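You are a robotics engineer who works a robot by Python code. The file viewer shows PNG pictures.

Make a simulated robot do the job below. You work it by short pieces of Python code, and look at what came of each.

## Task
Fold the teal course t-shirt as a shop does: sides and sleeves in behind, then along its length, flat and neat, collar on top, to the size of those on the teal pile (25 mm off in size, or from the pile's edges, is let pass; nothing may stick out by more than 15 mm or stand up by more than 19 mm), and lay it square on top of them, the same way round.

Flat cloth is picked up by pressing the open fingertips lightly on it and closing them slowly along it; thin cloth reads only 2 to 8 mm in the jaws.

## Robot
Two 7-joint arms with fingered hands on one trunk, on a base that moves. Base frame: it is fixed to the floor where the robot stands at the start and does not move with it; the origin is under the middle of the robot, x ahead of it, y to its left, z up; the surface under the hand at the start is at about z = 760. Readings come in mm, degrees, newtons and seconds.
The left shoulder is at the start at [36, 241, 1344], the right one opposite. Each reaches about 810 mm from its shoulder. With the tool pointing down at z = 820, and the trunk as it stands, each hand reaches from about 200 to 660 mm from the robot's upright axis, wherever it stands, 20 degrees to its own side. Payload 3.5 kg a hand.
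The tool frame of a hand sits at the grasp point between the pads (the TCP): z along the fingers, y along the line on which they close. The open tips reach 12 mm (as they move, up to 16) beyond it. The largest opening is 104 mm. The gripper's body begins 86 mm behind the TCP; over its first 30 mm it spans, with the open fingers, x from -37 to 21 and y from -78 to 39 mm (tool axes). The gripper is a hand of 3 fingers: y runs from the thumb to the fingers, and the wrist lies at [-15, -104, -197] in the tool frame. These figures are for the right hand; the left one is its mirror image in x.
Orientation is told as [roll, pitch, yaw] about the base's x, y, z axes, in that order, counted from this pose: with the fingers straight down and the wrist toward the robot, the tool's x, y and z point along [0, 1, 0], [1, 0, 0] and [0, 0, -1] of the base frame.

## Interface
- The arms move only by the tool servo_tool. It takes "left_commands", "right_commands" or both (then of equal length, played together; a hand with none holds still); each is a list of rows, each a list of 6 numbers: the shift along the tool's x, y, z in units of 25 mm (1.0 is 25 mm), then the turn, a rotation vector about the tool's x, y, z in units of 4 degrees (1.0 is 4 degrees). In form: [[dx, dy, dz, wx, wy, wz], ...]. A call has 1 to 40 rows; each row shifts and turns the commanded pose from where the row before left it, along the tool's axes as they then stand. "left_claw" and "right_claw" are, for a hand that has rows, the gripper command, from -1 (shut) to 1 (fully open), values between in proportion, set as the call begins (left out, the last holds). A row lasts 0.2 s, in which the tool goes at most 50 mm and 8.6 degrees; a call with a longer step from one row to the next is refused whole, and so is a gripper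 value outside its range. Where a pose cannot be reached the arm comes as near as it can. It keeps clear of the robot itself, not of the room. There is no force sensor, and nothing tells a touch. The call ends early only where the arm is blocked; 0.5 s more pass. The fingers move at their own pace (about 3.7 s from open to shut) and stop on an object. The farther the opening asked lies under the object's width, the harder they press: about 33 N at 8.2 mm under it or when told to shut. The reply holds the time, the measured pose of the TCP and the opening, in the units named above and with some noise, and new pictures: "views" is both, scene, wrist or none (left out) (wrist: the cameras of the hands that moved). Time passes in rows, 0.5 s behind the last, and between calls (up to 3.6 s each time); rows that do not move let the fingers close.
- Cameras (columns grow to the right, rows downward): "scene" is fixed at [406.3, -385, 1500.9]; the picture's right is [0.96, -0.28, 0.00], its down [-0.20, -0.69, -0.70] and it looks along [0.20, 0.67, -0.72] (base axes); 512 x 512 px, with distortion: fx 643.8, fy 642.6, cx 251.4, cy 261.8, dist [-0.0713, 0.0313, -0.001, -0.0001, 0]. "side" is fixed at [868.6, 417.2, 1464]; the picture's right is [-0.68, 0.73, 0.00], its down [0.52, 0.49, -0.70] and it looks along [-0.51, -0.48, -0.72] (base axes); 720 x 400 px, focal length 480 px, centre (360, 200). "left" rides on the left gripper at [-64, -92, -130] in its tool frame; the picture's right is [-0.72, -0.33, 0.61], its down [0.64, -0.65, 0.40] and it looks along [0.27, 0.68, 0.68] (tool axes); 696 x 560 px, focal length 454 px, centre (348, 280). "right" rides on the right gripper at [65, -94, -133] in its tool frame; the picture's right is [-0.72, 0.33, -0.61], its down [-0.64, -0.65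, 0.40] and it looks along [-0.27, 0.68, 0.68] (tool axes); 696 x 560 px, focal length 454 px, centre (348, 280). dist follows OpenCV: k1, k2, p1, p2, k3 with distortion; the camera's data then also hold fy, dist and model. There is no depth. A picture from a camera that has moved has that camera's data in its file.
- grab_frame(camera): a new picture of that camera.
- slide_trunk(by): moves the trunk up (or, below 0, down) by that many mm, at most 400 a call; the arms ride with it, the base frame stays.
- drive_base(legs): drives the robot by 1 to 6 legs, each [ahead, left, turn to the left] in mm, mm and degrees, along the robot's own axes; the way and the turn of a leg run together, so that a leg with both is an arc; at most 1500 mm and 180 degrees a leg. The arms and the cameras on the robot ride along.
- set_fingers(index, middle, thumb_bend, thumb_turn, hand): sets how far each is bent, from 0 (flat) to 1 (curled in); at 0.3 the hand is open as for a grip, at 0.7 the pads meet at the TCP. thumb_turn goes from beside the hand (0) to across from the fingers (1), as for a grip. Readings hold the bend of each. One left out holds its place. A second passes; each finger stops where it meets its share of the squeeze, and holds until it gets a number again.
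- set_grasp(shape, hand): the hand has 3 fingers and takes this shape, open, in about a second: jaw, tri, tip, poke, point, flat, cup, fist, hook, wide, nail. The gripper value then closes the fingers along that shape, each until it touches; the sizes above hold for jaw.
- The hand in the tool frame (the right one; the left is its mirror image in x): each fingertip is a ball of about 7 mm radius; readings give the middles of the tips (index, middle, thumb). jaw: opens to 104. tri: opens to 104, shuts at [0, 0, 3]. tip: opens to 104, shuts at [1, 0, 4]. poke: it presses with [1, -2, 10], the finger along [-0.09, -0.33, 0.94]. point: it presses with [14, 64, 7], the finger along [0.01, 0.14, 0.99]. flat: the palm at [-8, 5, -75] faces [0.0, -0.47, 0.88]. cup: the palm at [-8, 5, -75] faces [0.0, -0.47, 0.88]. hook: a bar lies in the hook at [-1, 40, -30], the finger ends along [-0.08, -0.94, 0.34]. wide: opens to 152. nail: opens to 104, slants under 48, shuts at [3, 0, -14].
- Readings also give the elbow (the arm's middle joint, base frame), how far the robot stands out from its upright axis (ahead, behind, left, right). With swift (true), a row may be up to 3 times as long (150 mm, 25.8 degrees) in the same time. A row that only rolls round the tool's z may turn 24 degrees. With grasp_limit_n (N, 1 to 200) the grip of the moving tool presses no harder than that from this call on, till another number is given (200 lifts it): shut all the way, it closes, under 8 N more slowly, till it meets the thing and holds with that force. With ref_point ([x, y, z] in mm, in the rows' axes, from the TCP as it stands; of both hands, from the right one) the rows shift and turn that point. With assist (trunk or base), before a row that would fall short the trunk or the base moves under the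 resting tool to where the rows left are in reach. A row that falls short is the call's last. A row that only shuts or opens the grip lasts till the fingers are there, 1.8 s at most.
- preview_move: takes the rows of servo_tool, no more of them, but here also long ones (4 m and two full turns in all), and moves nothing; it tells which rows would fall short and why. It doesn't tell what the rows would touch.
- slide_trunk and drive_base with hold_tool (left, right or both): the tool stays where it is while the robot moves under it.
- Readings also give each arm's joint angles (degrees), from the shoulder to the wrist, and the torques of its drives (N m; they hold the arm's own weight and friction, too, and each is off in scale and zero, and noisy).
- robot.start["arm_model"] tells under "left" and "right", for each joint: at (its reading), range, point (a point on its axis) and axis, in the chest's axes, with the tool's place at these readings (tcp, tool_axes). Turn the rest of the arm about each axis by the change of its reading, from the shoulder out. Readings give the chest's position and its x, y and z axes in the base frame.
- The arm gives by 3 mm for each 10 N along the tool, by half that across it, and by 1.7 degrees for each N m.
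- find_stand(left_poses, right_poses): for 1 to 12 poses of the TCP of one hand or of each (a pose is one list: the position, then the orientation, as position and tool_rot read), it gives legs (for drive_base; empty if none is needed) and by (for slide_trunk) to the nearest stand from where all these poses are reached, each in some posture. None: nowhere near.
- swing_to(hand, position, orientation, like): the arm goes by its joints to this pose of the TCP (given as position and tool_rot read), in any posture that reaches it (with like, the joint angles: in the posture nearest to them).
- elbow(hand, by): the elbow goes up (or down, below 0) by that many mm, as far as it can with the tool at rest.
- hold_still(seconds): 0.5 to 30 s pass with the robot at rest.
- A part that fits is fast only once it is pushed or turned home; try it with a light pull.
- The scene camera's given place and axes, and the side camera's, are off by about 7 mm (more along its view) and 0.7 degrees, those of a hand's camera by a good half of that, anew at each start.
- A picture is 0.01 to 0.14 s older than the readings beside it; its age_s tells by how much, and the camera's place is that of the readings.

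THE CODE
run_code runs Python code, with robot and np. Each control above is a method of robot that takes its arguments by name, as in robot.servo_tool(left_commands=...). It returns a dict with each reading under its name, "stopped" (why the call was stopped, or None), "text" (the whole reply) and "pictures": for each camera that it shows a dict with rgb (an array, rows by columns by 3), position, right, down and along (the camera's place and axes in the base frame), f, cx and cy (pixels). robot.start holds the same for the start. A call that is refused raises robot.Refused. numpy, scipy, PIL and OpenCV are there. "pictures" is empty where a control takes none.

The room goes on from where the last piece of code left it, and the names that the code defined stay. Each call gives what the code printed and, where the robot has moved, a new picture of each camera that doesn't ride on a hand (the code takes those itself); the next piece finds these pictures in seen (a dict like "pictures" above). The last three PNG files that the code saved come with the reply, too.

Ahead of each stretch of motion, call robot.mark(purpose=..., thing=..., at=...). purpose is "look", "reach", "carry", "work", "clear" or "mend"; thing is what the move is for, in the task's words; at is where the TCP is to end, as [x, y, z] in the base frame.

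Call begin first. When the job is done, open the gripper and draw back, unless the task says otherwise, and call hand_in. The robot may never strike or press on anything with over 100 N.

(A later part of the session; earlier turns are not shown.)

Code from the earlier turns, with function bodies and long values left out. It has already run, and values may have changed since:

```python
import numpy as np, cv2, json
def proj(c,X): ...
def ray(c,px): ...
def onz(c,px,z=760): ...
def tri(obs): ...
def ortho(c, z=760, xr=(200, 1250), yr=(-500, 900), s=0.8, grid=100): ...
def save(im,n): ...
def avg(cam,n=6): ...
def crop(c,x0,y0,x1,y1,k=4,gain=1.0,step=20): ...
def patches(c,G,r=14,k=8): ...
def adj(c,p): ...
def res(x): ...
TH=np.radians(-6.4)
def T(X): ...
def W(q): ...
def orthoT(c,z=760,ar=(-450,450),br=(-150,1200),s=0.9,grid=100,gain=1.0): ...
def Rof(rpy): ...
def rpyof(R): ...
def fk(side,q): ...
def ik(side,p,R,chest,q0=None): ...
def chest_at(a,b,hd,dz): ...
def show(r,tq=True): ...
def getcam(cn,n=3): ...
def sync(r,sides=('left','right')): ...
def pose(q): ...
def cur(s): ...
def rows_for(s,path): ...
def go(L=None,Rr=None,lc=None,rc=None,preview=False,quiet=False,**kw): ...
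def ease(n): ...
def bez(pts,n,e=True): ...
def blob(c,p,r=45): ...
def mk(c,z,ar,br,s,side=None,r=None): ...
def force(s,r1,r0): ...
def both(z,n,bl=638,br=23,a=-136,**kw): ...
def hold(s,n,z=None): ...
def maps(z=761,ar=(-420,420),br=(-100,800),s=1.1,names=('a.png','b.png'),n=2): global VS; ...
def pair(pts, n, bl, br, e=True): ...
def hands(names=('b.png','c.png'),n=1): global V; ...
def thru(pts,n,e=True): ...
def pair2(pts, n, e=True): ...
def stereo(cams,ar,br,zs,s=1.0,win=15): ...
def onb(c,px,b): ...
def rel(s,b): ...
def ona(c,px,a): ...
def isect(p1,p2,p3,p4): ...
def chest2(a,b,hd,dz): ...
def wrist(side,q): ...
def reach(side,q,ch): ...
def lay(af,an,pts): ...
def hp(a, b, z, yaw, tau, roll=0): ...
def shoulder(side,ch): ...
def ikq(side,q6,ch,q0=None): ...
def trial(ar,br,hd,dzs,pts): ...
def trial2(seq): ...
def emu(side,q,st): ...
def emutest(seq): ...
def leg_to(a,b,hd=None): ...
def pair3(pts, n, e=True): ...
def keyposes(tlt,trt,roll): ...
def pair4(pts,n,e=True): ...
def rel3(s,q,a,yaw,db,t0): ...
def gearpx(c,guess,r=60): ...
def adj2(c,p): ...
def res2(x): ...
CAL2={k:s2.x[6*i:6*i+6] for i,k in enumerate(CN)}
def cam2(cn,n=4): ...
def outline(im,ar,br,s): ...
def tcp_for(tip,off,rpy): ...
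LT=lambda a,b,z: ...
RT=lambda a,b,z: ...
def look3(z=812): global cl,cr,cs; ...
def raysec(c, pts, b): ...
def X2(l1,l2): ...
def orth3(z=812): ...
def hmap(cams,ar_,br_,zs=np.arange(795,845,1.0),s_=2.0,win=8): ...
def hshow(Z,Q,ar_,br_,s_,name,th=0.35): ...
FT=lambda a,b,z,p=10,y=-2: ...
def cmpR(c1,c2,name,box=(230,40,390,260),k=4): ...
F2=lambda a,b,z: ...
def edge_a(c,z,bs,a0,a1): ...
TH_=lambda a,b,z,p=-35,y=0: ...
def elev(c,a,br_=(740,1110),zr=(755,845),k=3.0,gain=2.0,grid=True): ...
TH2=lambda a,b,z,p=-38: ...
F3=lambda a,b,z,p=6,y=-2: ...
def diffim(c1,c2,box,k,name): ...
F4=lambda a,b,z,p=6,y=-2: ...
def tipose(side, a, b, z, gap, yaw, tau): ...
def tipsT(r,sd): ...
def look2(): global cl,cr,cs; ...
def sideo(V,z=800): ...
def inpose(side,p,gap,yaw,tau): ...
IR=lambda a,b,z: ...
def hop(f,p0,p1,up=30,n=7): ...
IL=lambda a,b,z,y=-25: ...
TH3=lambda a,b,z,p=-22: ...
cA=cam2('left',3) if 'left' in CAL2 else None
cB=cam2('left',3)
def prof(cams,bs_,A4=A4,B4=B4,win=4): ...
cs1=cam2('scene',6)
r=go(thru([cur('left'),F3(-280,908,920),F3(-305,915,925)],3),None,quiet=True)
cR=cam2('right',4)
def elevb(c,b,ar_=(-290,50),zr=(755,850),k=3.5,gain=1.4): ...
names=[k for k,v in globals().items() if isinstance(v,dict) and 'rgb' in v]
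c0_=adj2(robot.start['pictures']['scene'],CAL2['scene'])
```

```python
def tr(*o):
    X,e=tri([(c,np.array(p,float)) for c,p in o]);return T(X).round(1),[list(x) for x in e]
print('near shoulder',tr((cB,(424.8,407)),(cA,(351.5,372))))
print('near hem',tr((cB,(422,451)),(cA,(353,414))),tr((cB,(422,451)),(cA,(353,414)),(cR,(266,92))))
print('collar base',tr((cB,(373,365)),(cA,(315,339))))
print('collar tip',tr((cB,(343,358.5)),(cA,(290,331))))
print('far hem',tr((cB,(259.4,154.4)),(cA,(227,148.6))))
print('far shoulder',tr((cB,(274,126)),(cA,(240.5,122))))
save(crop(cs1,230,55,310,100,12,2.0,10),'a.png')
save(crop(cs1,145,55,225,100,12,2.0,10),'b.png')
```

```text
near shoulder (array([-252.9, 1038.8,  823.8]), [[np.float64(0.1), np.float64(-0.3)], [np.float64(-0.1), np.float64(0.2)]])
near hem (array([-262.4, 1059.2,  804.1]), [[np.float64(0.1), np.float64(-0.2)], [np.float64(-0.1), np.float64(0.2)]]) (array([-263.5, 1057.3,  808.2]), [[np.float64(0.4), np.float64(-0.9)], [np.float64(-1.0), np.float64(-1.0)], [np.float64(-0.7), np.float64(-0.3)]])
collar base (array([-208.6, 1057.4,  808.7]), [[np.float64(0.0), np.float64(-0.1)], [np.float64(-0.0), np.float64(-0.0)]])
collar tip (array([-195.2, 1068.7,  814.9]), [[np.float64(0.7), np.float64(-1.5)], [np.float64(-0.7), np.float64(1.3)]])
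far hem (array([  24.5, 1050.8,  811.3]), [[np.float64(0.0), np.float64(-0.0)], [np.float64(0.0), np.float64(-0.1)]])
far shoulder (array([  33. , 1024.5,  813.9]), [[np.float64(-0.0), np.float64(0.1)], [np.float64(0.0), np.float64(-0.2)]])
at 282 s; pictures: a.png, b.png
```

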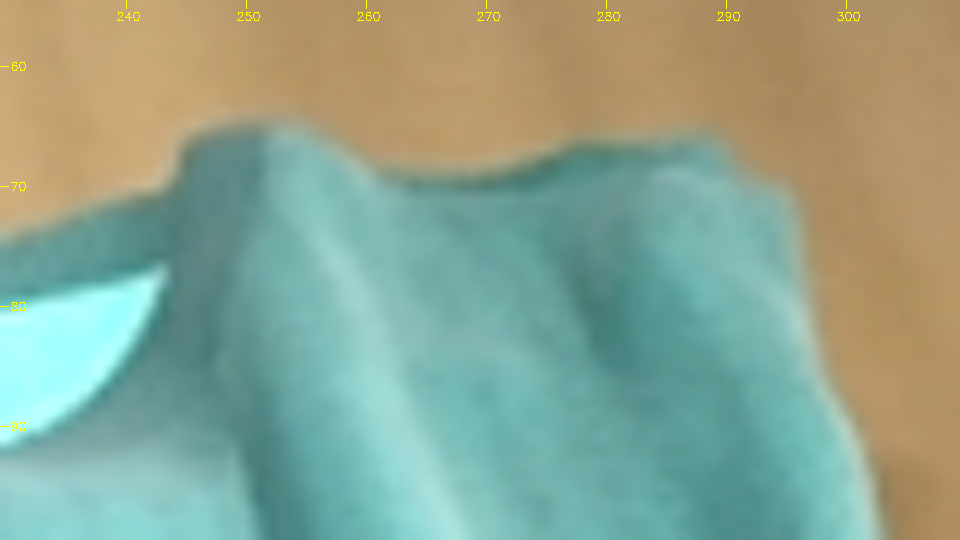

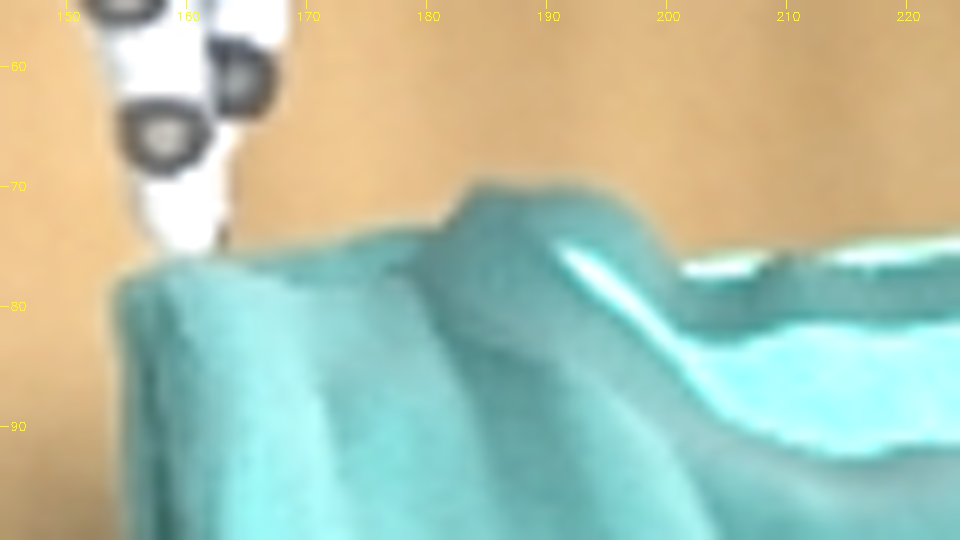

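```python
robot.mark(purpose="mend",thing="near shoulder of the teal t-shirt, to cover the hem",at=list(W(F3(-231,1012,816.5)[:3])))
path=np.vstack([bez([cur('left'),F3(-260,970,905),F3(-231,1002,880),F3(-231,1002,832)],7),[F3(-231,1002,823),F3(-231,1002,818),F3(-231,1002,816.5),F3(-231,1002,816.5)]])
x=go(path,None,preview=True)
if 'every row' in x['text']:
    r0=go(path,None,quiet=True)
    print(tipsT(r0,'left'), T(r0['left_elbow']))
    s0=cam2('scene',6);R0=cam2('right',4);l0=cam2('left',3)
    r1=go(np.array([F3(-231,b,816.5) for b in (1004,1006.5,1009,1011)]),None,quiet=True)
    print(tipsT(r1,'left'), T(r1['left_elbow']),force('left',r1,r0))
    s1=cam2('scene',6);R1=cam2('right',4);l1=cam2('left',3)
    save(np.vstack([crop(s0,140,55,340,200,4,1.8,20),crop(s1,140,55,340,200,4,1.8,20)]),'a.png')
    save(np.hstack([crop(R0,240,60,400,320,4,1.3,20),crop(R1,240,60,400,320,4,1.3,20)]),'b.png')
    save(np.hstack([crop(l0,230,0,696,440,1,1.4,50),crop(l1,230,0,696,440,1,1.4,50)]),'c.png')
```

```text
every row is in reach
left fingertips at the last pose, as now bent (base frame): [[582.0, 748.0, 814.0], [585.0, 765.0, 814.0], [478.0, 770.0, 827.0]]
[[-220.8  991.1  814.3]
 [-220.  1009.1  815.4]
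 [-326.1 1002.3  826.7]] [-537.6 1192.3 1151. ]
Traceback (most recent call last):
  File "code81", line 1, in <lambda>
    FT=lambda a,b,z,p=10,y=-2:tcp_for([a,b,z],[2.7,52.2,4.4],[0,p,y])
                              ~~~~~~~^^^^^^^^^^^^^^^^^^^^^^^^^^^^^^^^
  File "code60", line 4, in tcp_for
    R=pose(np.r_[0,0,0,rpy])[1];d=R@np.array(off,float);return np.r_[np.array(tip,float)-[d@EA,d@EB,d[2]],rpy]
      ~~~~^^^^^^^^^^^^^^^^^^
  File "code9", line 15, in pose
    return W(q[:3]),Rot.from_rotvec([0,0,TH]).as_matrix()@Rof(q[3:6])
                                                          ~~~^^^^^^^^
  File "code7", line 4, in Rof
    def Rof(rpy): return Rot.from_euler('xyz',rpy,degrees=True).as_matrix()@R0
                         ~~~~~~~~~~~~~~~~~~~~~~~~~~~~~~~~~~~~~~~~~~~~~~~~~~^~~
ValueError: matmul: Input operand 1 does not have enough dimensions (has 0, gufunc core with signature (n?,k),(k,m?)->(n?,m?) requires 1)
at 284 s; pictures: scene, side
```

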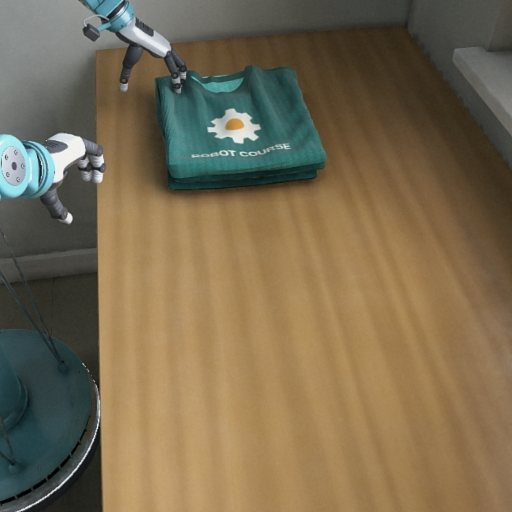

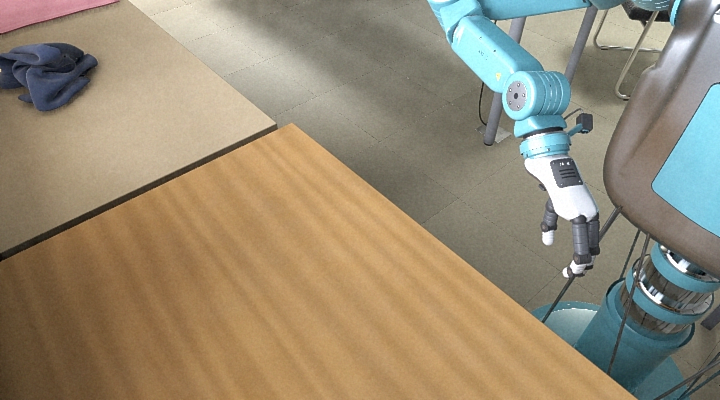

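```python
cR0=R0
R0=np.array([[0,1,0],[1,0,0],[0,0,-1.]]).T
print(r0['text'][:1500])
print(cur('left'),T(r0['left_position']),r0['left_tool_rot'],np.degrees(TH))
print(tipsT(r0,'left'))
print(r['text'][:600])
save(crop(s0,140,55,340,200,5,1.8,20),'a.png')
save(crop(cR0,240,60,400,320,4,1.3,20),'b.png')
save(crop(l0,130,0,696,440,2,1.4,50),'c.png')
```

```text
time_s: 284.2
left_position: [532.2, 762.0, 824.3]
left_tool_rot: [0.2, 6.0, -8.5]
left_finger_gap: 90.2
left_shape: jaw
left_bend: [0.35, 0.35, 0.36, 0.98]
left_fingertips: [[-6.7, 52.5, 4.5], [11.3, 52.5, 3.5], [0.6, -53.9, 3.3]]
left_joint angles: [67.6, 70.2, -93.3, 114.6, 36.5, -49.2, 64.2]
left_joint torques: [6.77, 4.25, 4.65, 1.64, -0.27, 0.16, 0.04]
left_elbow: [290.0, 983.0, 1151.0]
right_position: [366.1, 337.7, 924.9]
right_tool_rot: [0.2, -15.1, 53.6]
right_finger_gap: 59.5
right_shape: jaw
right_bend: [0.47, 0.48, 0.46, 1.0]
right_fingertips: [[6.0, 36.4, 3.8], [-11.1, 36.0, 3.6], [-0.2, -36.5, 3.8]]
right_joint angles: [38.2, 67.8, -61.1, 143.0, 45.2, -38.4, 15.2]
right_joint torques: [3.92, 4.88, 4.85, 3.51, -0.06, 0.6, 0.09]
right_elbow: [141.0, -31.0, 1106.0]
left joints allow a turn about the tool's z of: [20.0, -130.0]
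trunk travel left (down, up): [-312.0, 442.0]
robot x, y, heading: [55.8, 489.4, -6.7]
stands out: [520.0, 240.0, 580.0, 580.0]
chest position: [98.6, 487.6, 1218.0]
chest axes: [[0.9861, -0.1172, -0.1178], [0.1181, 0.993, 0.0001], [0.1169, -0.014, 0.993]]
[-282.5 1001.1  826.3    0.     6.    -2. ] [-272.2  999.7  824.3] [0.2, 6.0, -8.5] -6.4
[[-220.8  991.1  814.3]
 [-220.  1009.1  815.4]
 [-326.1 1002.3  826.7]]
time_s: 281.8
left_position: [448.7, 684.5, 932.8]
left_tool_rot: [0.2, 6.1, -8.5]
left_finger_gap: 90.2
left_shape: jaw
left_bend: [0.35, 0.35, 0.36, 0.98]
left_fingertips: [[-6.7, 52.5, 4.5], [11.3, 52.5, 3.5], [0.6, -53.9, 3.3]]
left_joint angles: [76.1, 69.8, -87.8, 144.1, 41.6, -77.9, 77.5]
left_joint torques: [7.39, 2.45, 4.58, 1.6, -0.41, 0.27, -0.03]
left_elbow: [301.0, 981.0, 1170.0]
left hand out of reach, approached as far as the arm can: row 3 (row 3: joint 4 at its end (1 is at the shoulder); short by 10.0 mm and 0.0 degrees)
right_position: [366.2, 337.7, 924.9]
right_tool_rot: [
at 284 s; pictures: a.png, b.png, c.png
```

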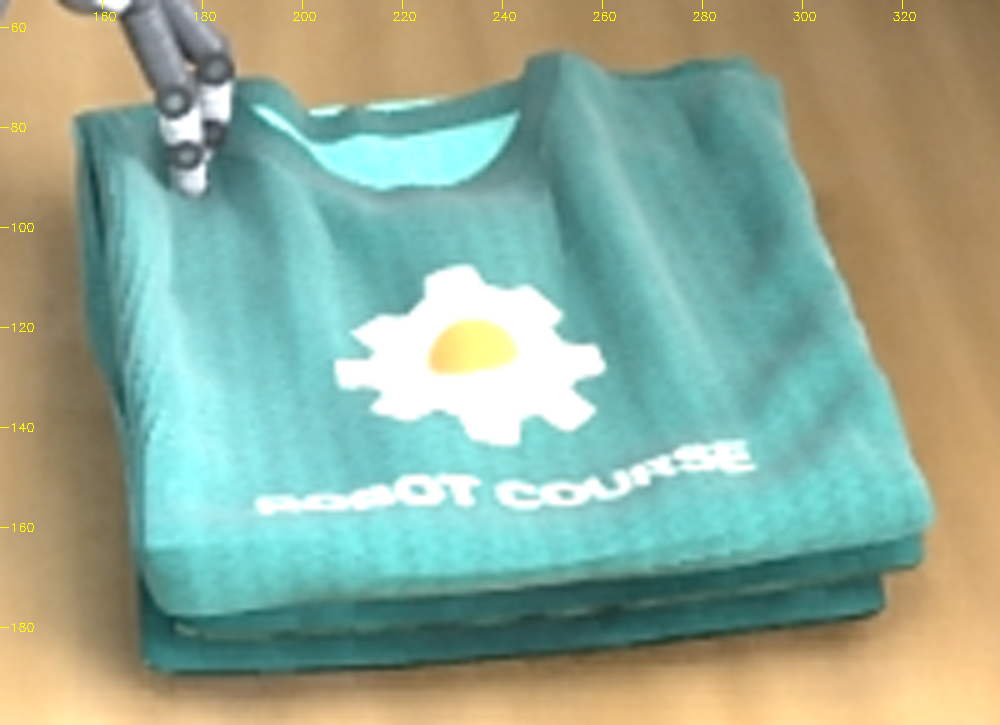

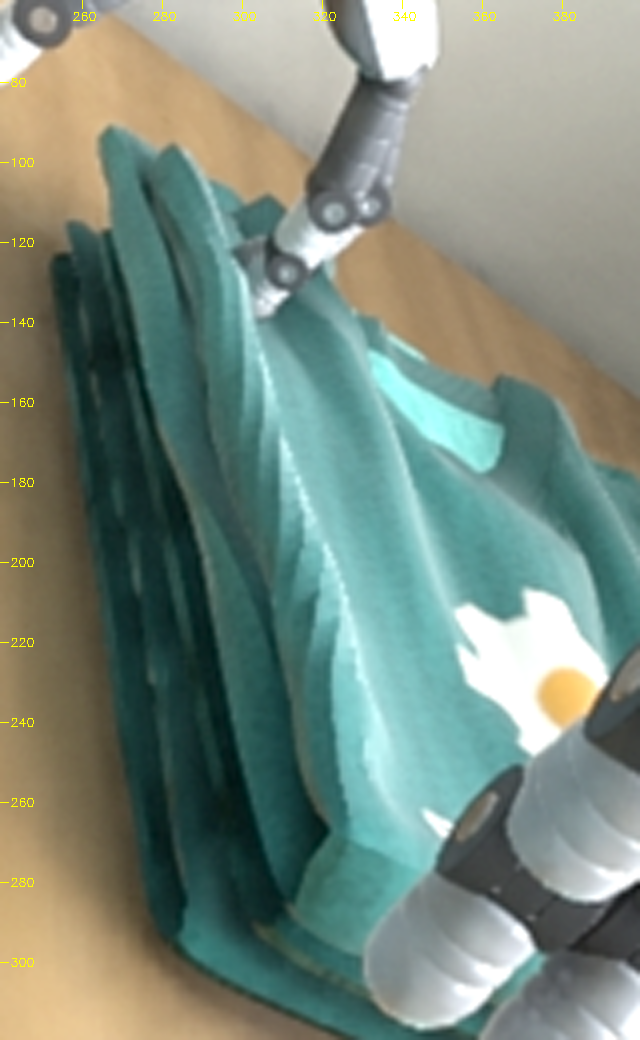

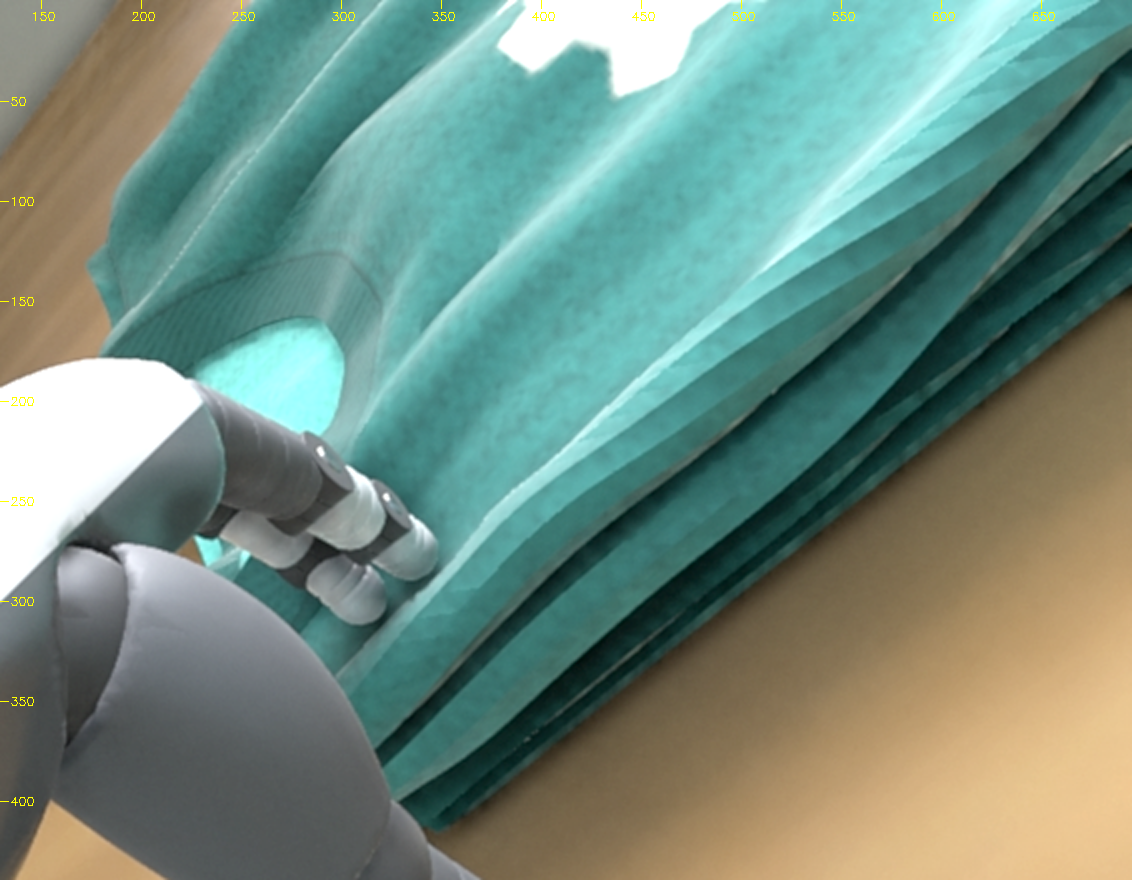

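```python
sync(r0,('left',))
p0=cur('left');print(p0)
d=lambda da,db,dz:p0+np.array([da,db,dz,0,0,0])
r1=go(np.array([d(0,1,1),d(0,3.5,1),d(0,6,1),d(0,8,1)]),None,quiet=True)
print(tipsT(r1,'left'), T(r1['left_elbow']),force('left',r1,r0))
s1=cam2('scene',6);cR1=cam2('right',4);l1=cam2('left',3)
save(np.vstack([crop(s0,140,55,340,200,4,1.8,20),crop(s1,140,55,340,200,4,1.8,20)]),'a.png')
save(np.hstack([crop(cR0,240,60,400,320,4,1.3,20),crop(cR1,240,60,400,320,4,1.3,20)]),'b.png')
def flowT(ca,cb,pts,z=820,h=14):
    ar_,br_=(-300,60),(690,1110);k=2.0
    A_=orthoT(ca,z,ar_,br_,k,0).astype(np.float32).sum(2);B_=orthoT(cb,z,ar_,br_,k,0).astype(np.float32).sum(2)
    out=[]
    for a_,b_ in pts:
        i,j=int((ar_[1]-a_)*k),int((br_[1]-b_)*k);n=int(h*k);m=int(18*k)
        t=A_[i-n:i+n,j-n:j+n];i0,j0=max(i-n-m//2,0),max(j-n-m,0);S_=B_[i0:i+n+m//2,j0:j+n+m]
        res=cv2.matchTemplate(S_,t,cv2.TM_CCOEFF_NORMED);_,q,_,loc=cv2.minMaxLoc(res)
        out.append((a_,b_,-(loc[1]+i0-(i-n))/k,-(loc[0]+j0-(j-n))/k,round(q,2)))
    return out
PTS=[(-205,770),(-150,768),(-50,772),(-168,850),(-125,900),(-88,845),(-125,980),(-60,1062),(-245,725),(10,728)]
for o in flowT(s0,s1,PTS): print(o)
```

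```text
[-272.2  999.7  824.3    0.2    6.    -2.1]
[[-220.9  998.7  814.9]
 [-220.1 1016.6  816. ]
 [-326.3 1010.   827.3]] [-540.9 1195.  1154. ] [-0.5 -1.   0.1]
(-205, 770, 0.0, 0.0, 1.0)
(-150, 768, 0.0, 0.0, 1.0)
(-50, 772, 0.0, 0.0, 1.0)
(-168, 850, -0.5, 2.0, 0.99)
(-125, 900, 0.0, 0.5, 1.0)
(-88, 845, 0.0, 0.5, 1.0)
(-125, 980, 0.0, 0.5, 0.92)
(-60, 1062, 0.0, 0.0, 0.99)
(-245, 725, 0.0, 0.0, 1.0)
(10, 728, 0.0, 0.0, 0.99)
at 286 s; pictures: scene, side, a.png, b.png
```

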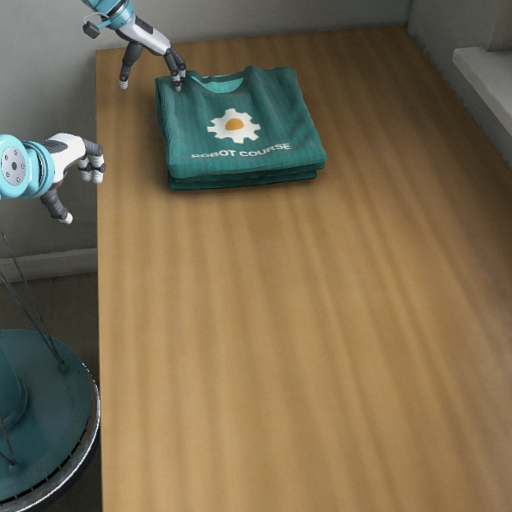

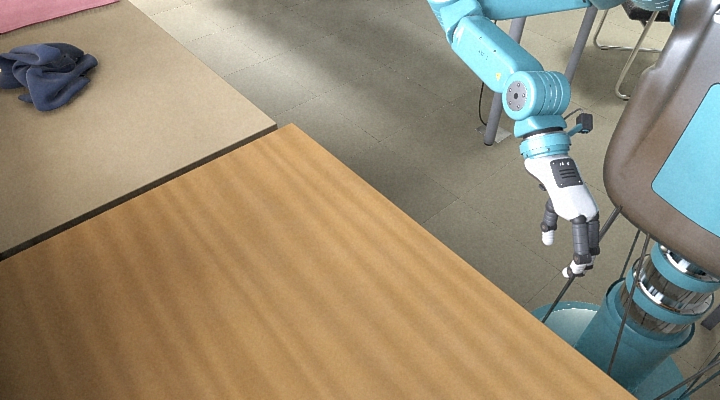

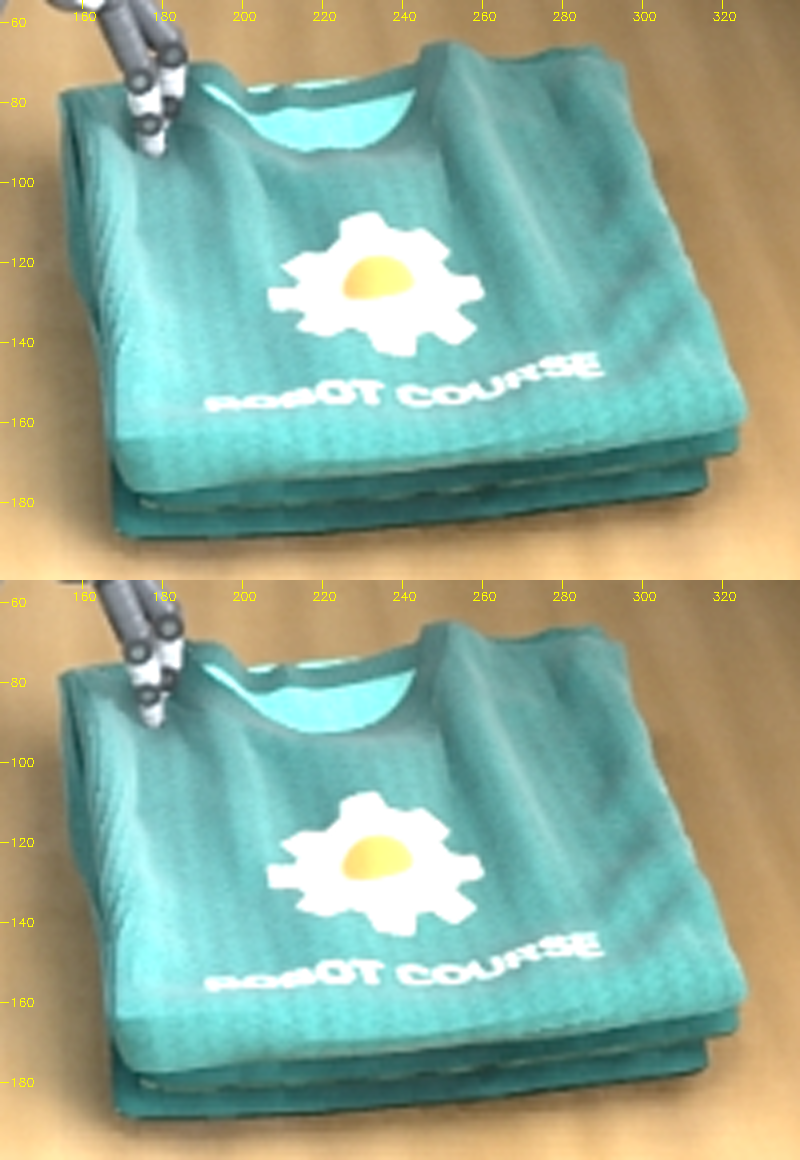

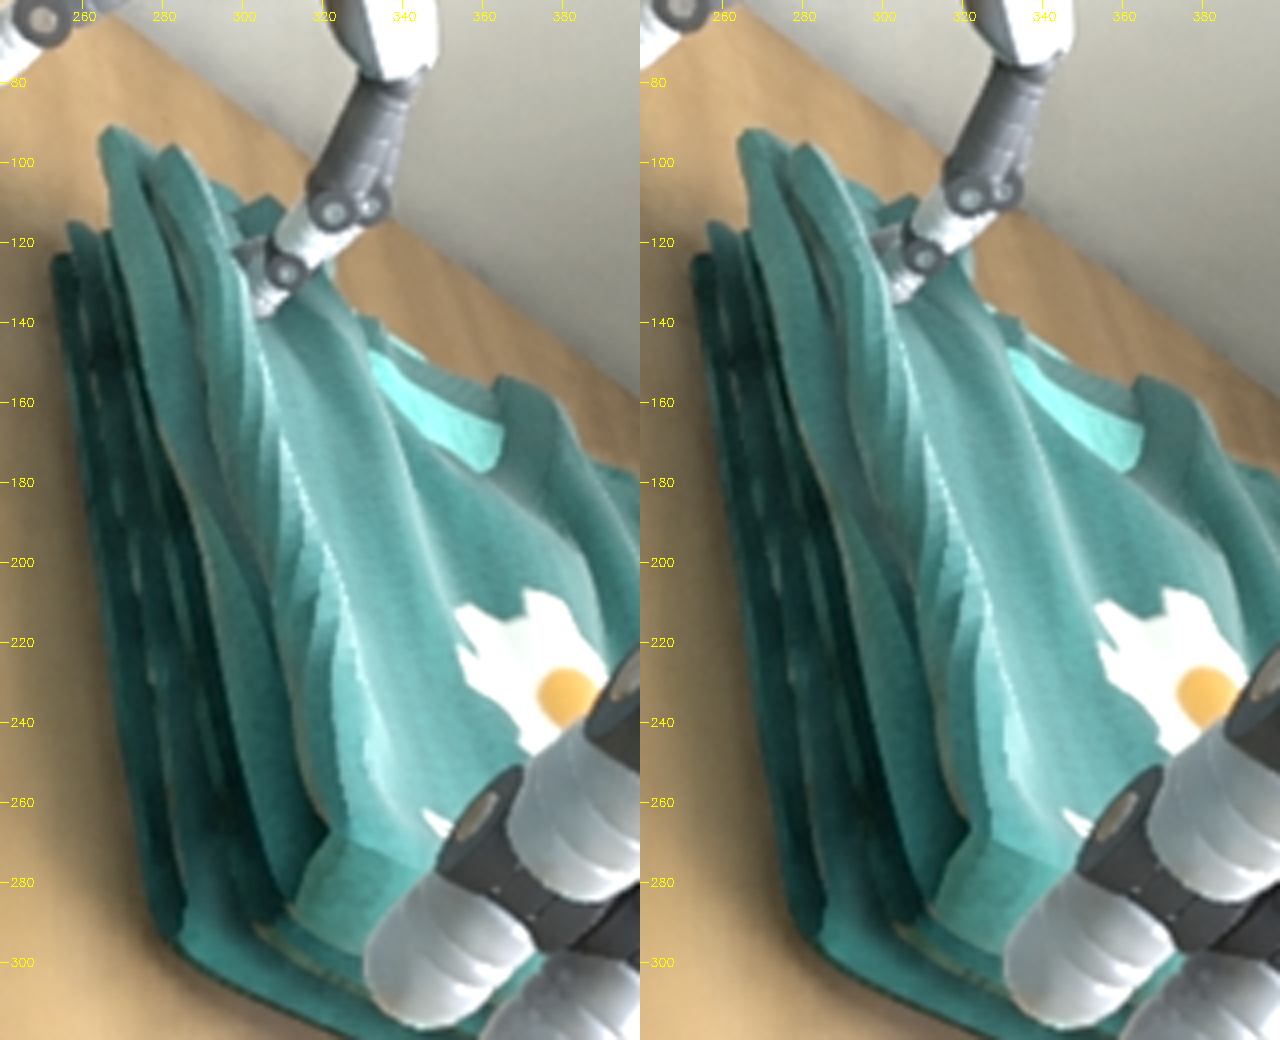

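```python
r2=go(np.array([d(0,10.5,.8),d(0,13,.6),d(0,15.5,.4),d(0,18,.2)]),None,quiet=True)
print(tipsT(r2,'left'), T(r2['left_elbow']),force('left',r2,r0))
s2=cam2('scene',6);cR2=cam2('right',4);l2=cam2('left',3)
save(np.vstack([crop(s0,140,55,340,200,4,1.8,20),crop(s2,140,55,340,200,4,1.8,20)]),'a.png')
save(np.hstack([crop(cR0,240,60,400,320,4,1.3,20),crop(cR2,240,60,400,320,4,1.3,20)]),'b.png')
for o in flowT(s0,s2,PTS): print(o)
def flowL(ca,cb,pts,z=816,h=9):
    ar_,br_=(-290,-100),(800,1090);k=4.0
    def pre(c):
        g=np.log(orthoT(c,z,ar_,br_,k,0)[...,1].astype(np.float32)+5);return cv2.GaussianBlur(g,(0,0),0.5*k)-cv2.GaussianBlur(g,(0,0),2*k)
    A_,B_=pre(ca),pre(cb);out=[]
    for a_,b_ in pts:
        i,j=int((ar_[1]-a_)*k),int((br_[1]-b_)*k);n=int(h*k);m=int(24*k);m2=int(6*k)
        t=A_[i-n:i+n,j-n:j+n];i0,j0=max(i-n-m2,0),max(j-n-m,0);S_=B_[i0:i+n+m2,j0:j+n+m2]
        res=cv2.matchTemplate(S_,t,cv2.TM_CCOEFF_NORMED);_,q,_,loc=cv2.minMaxLoc(res)
        out.append((a_,b_,-(loc[1]+i0-(i-n))/k,-(loc[0]+j0-(j-n))/k,round(q,2)))
    return out
for o in flowL(l0,l2,[(-215,b) for b in (870,900,930,955,970)]): print(o)
save(crop(l2,130,0,696,440,2,1.4,50),'c.png')
```

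```text
[[-221.1 1009.   814. ]
 [-220.3 1027.   815.1]
 [-326.4 1020.2  826.5]] [-546.2 1197.4 1156. ] [-1.9 -0.3  2. ]
(-205, 770, 0.0, 0.0, 1.0)
(-150, 768, 0.0, 0.0, 1.0)
(-50, 772, 0.0, 0.0, 1.0)
(-168, 850, -0.5, 2.0, 1.0)
(-125, 900, 0.0, 0.5, 1.0)
(-88, 845, 0.0, 0.5, 1.0)
(-125, 980, 0.0, 0.0, 0.89)
(-60, 1062, 0.5, 0.5, 0.99)
(-245, 725, 0.0, 0.0, 1.0)
(10, 728, 0.0, 0.0, 0.99)
(-215, 870, -0.25, 1.75, 0.98)
(-215, 900, -0.5, 1.75, 0.98)
(-215, 930, -0.75, 2.0, 0.98)
(-215, 955, -0.25, 2.25, 0.96)
(-215, 970, 0.75, 2.75, 0.89)
at 287 s; pictures: scene, side, a.png, b.png, c.png
```

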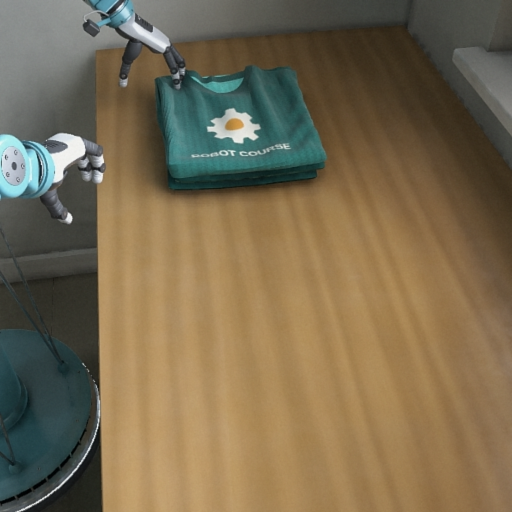

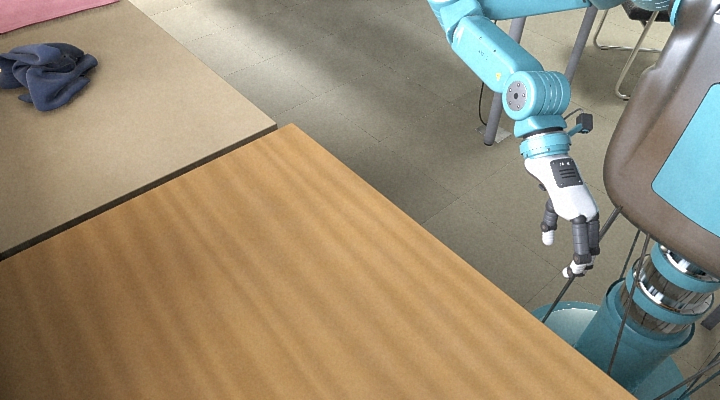

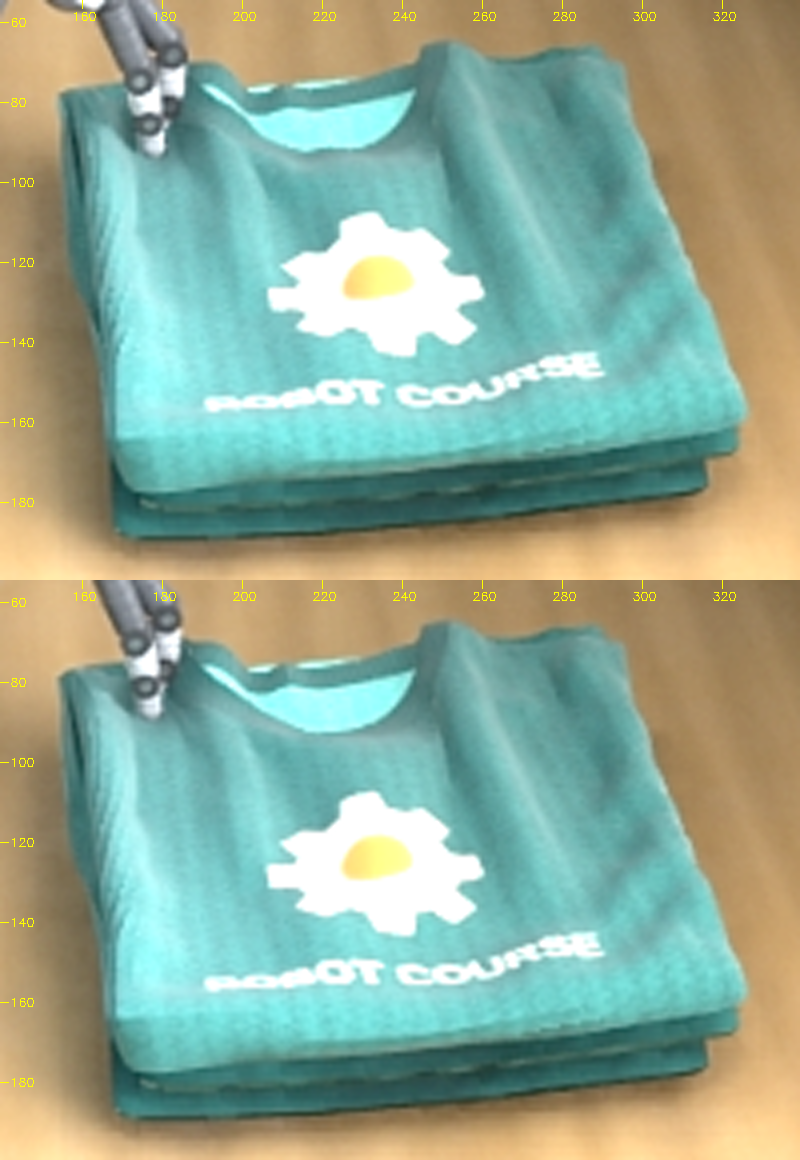

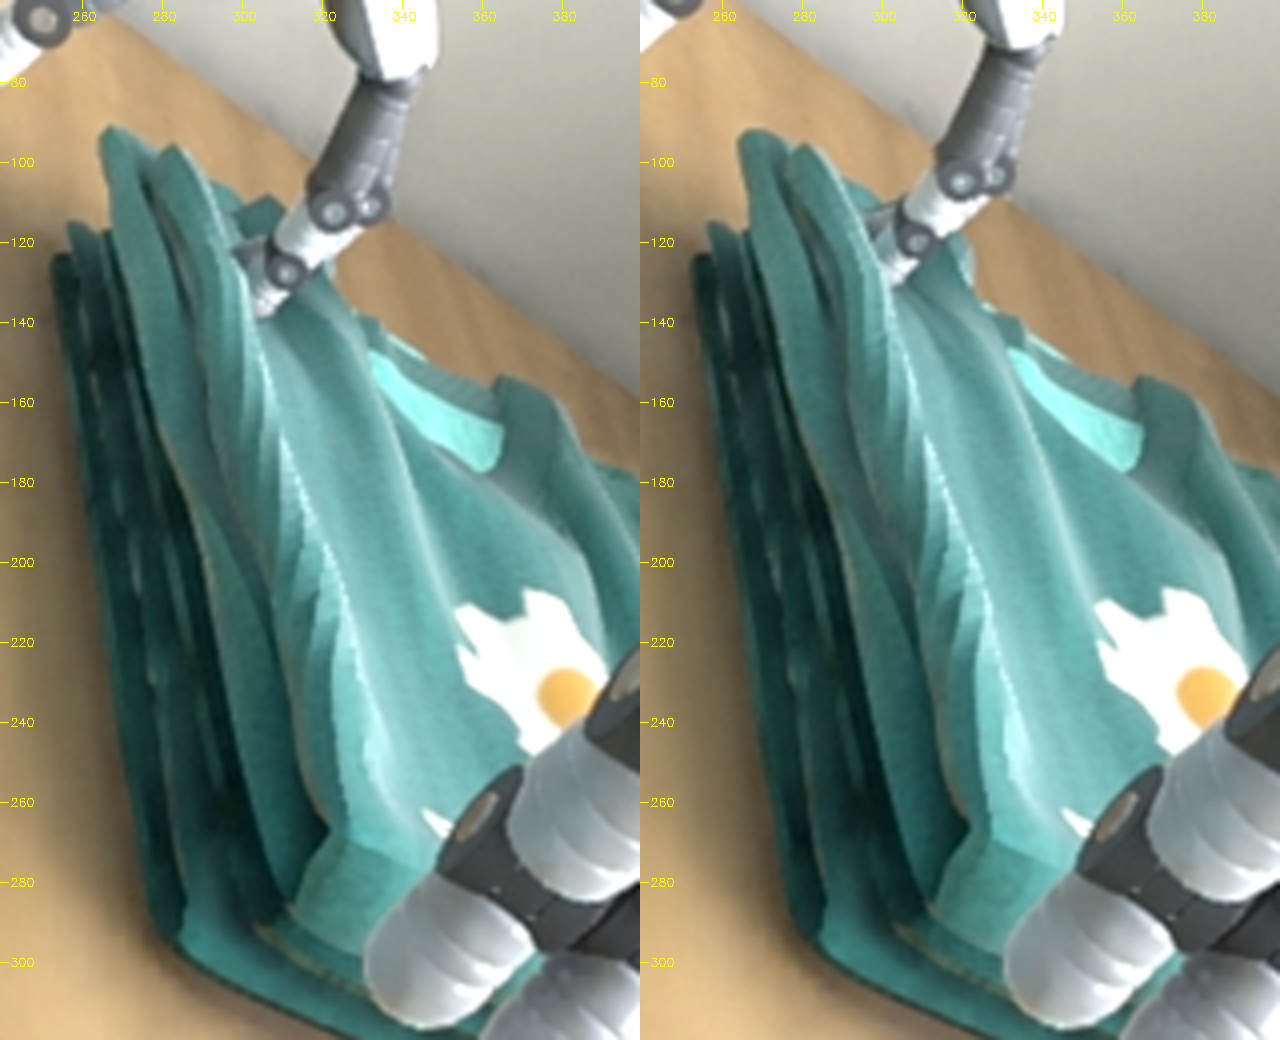

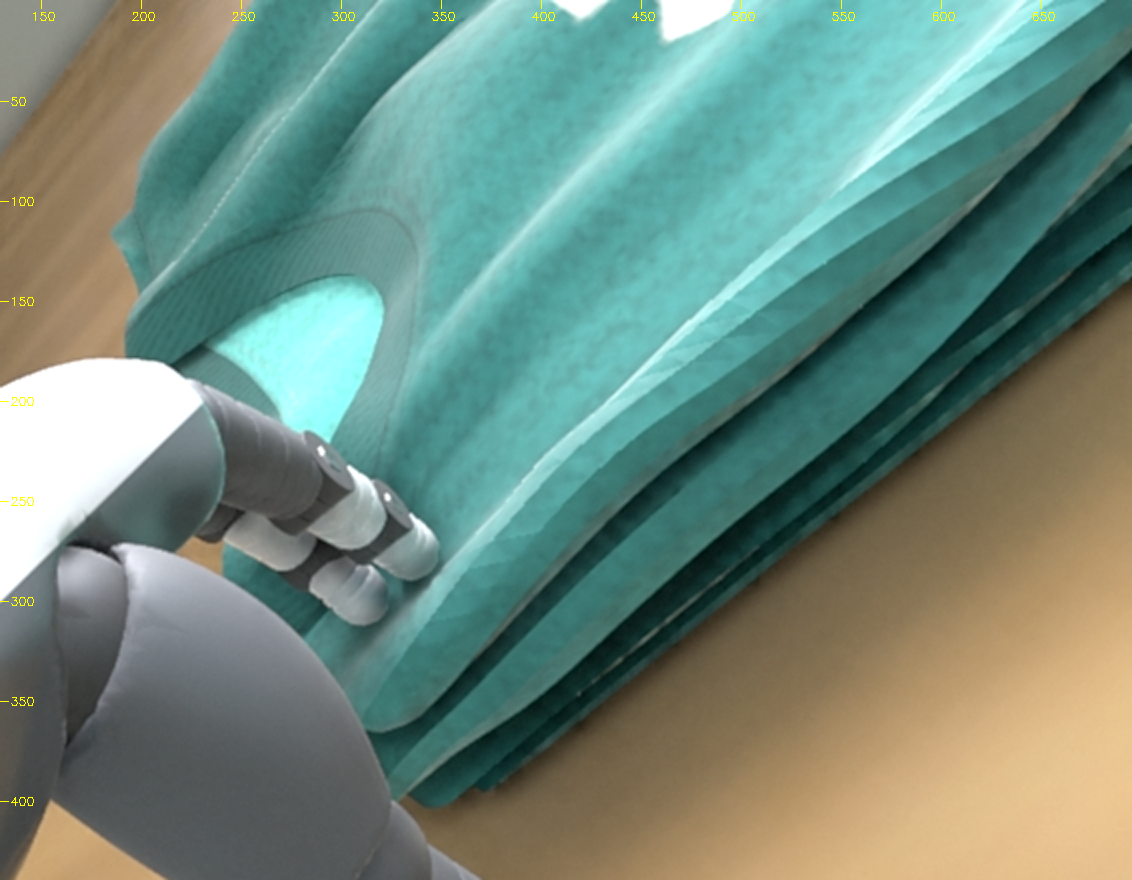

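```python
r3=go(np.array([d(0,18,-1),d(0,18,-2),d(0,19.5,-2),d(0,21.5,-2),d(0,23,-2)]),None,quiet=True)
print(tipsT(r3,'left'), T(r3['left_elbow']),force('left',r3,r0),T(r3['left_position'])-cur('left')[:3],r3['left_fingertips'])
s3=cam2('scene',6);cR3=cam2('right',4);l3=cam2('left',3)
for o in flowT(s0,s3,PTS): print(o)
for o in flowL(l0,l3,[(-215,b) for b in (870,900,930,955,970)]): print(o)
save(np.hstack([crop(cR0,240,60,400,320,4,1.3,20),crop(cR3,240,60,400,320,4,1.3,20)]),'b.png')
save(crop(l3,130,0,696,440,2,1.4,50),'c.png')
```

```text
[[-220.9 1014.   812. ]
 [-219.4 1030.6  813.4]
 [-326.7 1024.9  825.2]] [-548.3 1198.2 1157. ] [-0.3 -1.8  0.9] [-0.6 -0.4  0.5] [[-6.3, 53.1, 5.3], [10.4, 53.8, 3.8], [0.6, -53.9, 3.3]]
(-205, 770, -0.5, 1.0, 0.94)
(-150, 768, -0.5, 2.0, 0.95)
(-50, 772, -0.5, 0.5, 0.97)
(-168, 850, -1.0, 7.5, 0.99)
(-125, 900, -0.5, 3.5, 0.99)
(-88, 845, -0.5, 3.0, 1.0)
(-125, 980, 0.5, 3.5, 0.81)
(-60, 1062, 0.5, 0.5, 0.99)
(-245, 725, 0.0, 1.0, 1.0)
(10, 728, 0.0, 0.5, 0.98)
(-215, 870, -0.25, 4.75, 0.96)
(-215, 900, -0.5, 5.0, 0.96)
(-215, 930, -1.0, 5.5, 0.97)
(-215, 955, -0.75, 5.75, 0.95)
(-215, 970, 0.25, 6.25, 0.9)
at 289 s; pictures: scene, side, b.png, c.png
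```

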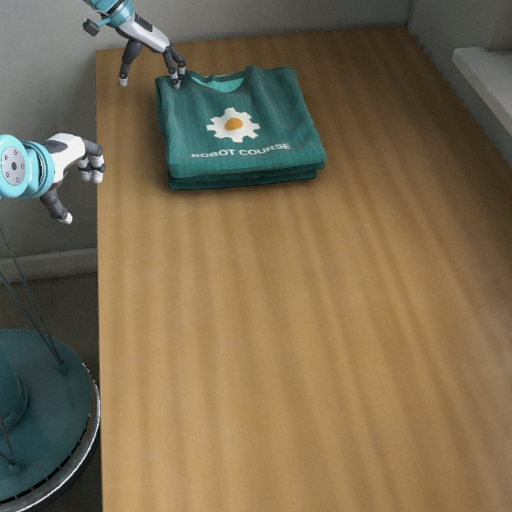

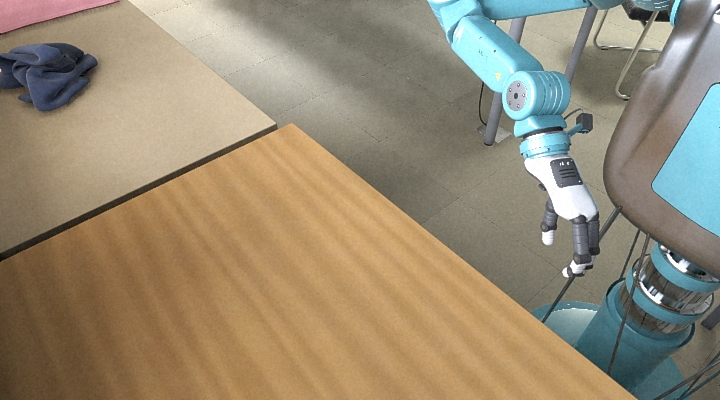

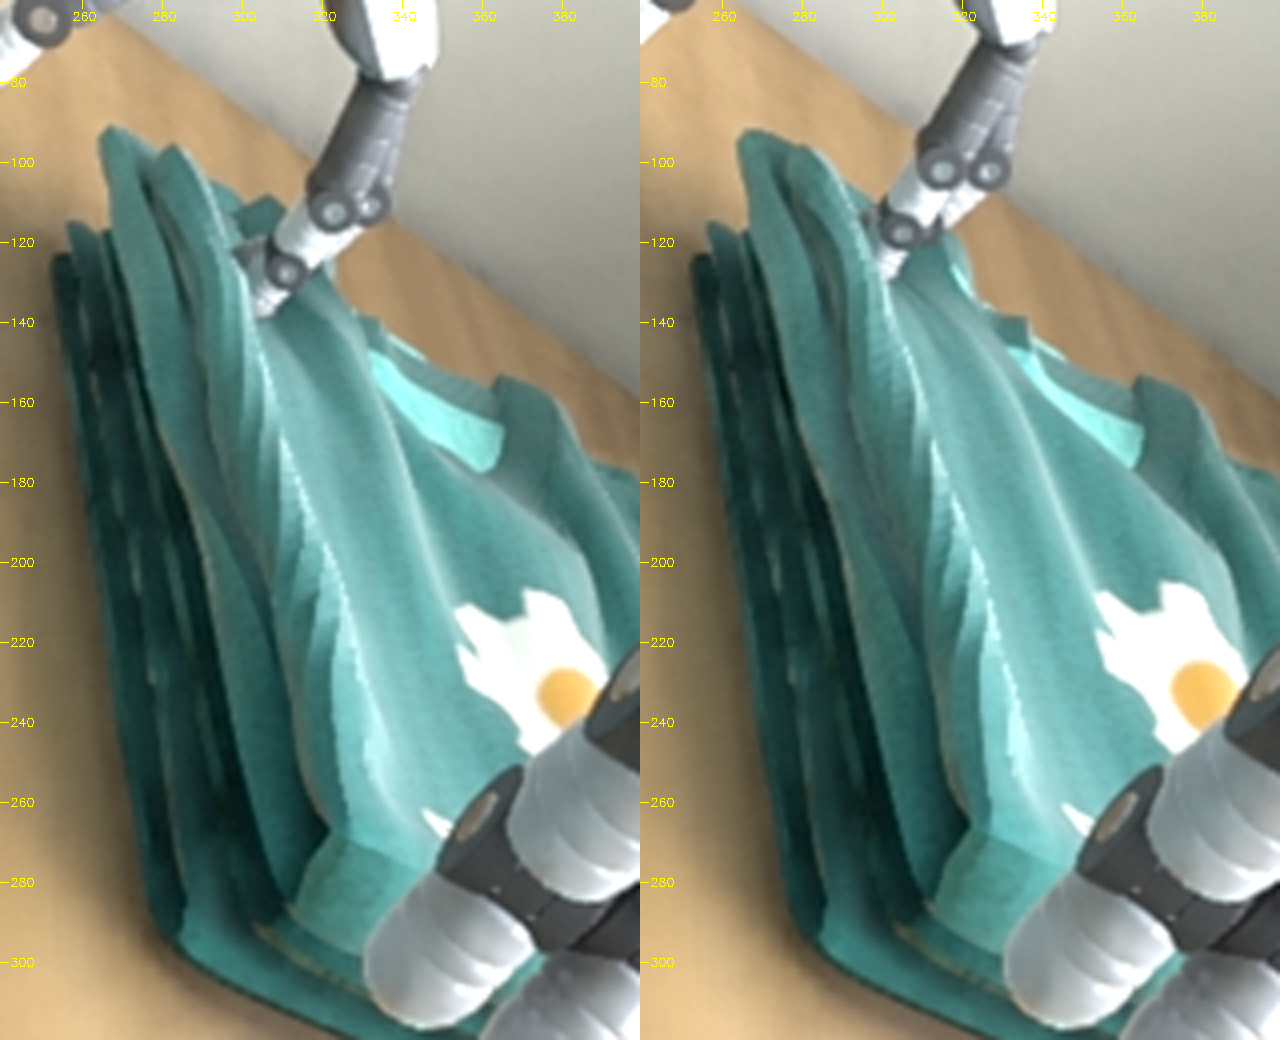

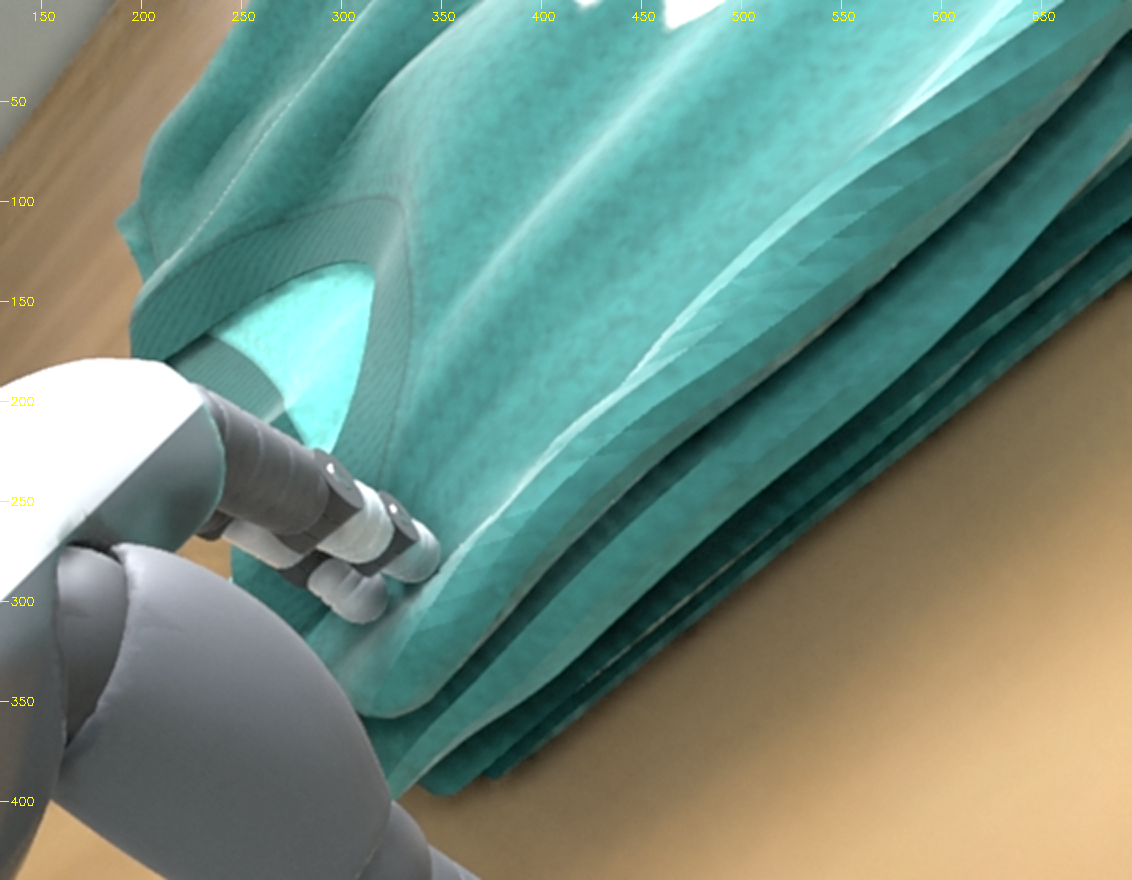

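```python
r4=go(np.array([d(0,25,-2),d(0,27,-2),d(0,29,-2)]),None,quiet=True)
print(tipsT(r4,'left'), T(r4['left_elbow']),force('left',r4,r0),T(r4['left_position'])-cur('left')[:3],r4['left_fingertips'])
s4=cam2('scene',6);cR4=cam2('right',4);l4=cam2('left',3)
for o in flowT(s0,s4,PTS): print(o)
for o in flowL(l0,l4,[(-215,b) for b in (870,900,930,955,970)]): print(o)
save(np.vstack([crop(s0,140,55,340,200,4,1.8,20),crop(s4,140,55,340,200,4,1.8,20)]),'a.png')
save(np.hstack([crop(cR0,240,60,400,320,4,1.3,20),crop(cR4,240,60,400,320,4,1.3,20)]),'b.png')
save(crop(l4,130,0,696,440,2,1.4,50),'c.png')
```

```text
[[-217.4 1020.9  815.9]
 [-219.3 1038.1  814. ]
 [-326.5 1031.4  825. ]] [-551.5 1199.8 1158. ] [ 0.6 -1.2 -0.1] [-0.3  0.   0.3] [[-5.7, 55.8, 0.9], [11.4, 53.5, 3.1], [0.6, -53.9, 3.3]]
(-205, 770, 0.0, 5.0, 0.92)
(-150, 768, -1.0, 5.0, 0.95)
(-50, 772, -0.5, 2.0, 0.84)
(-168, 850, -1.0, 12.0, 0.99)
(-125, 900, -2.0, 7.0, 0.99)
(-88, 845, -1.5, 6.0, 0.99)
(-125, 980, 1.5, 7.0, 0.64)
(-60, 1062, 1.0, 0.0, 0.99)
(-245, 725, 0.0, 3.0, 0.99)
(10, 728, 0.0, 2.0, 0.96)
(-215, 870, -0.75, 14.25, 0.42)
(-215, 900, -0.75, 8.5, 0.89)
(-215, 930, -1.25, 9.0, 0.96)
(-215, 955, -1.5, 9.5, 0.95)
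(-215, 970, -0.5, 10.0, 0.86)
at 290 s; pictures: scene, side, a.png, b.png, c.png
```

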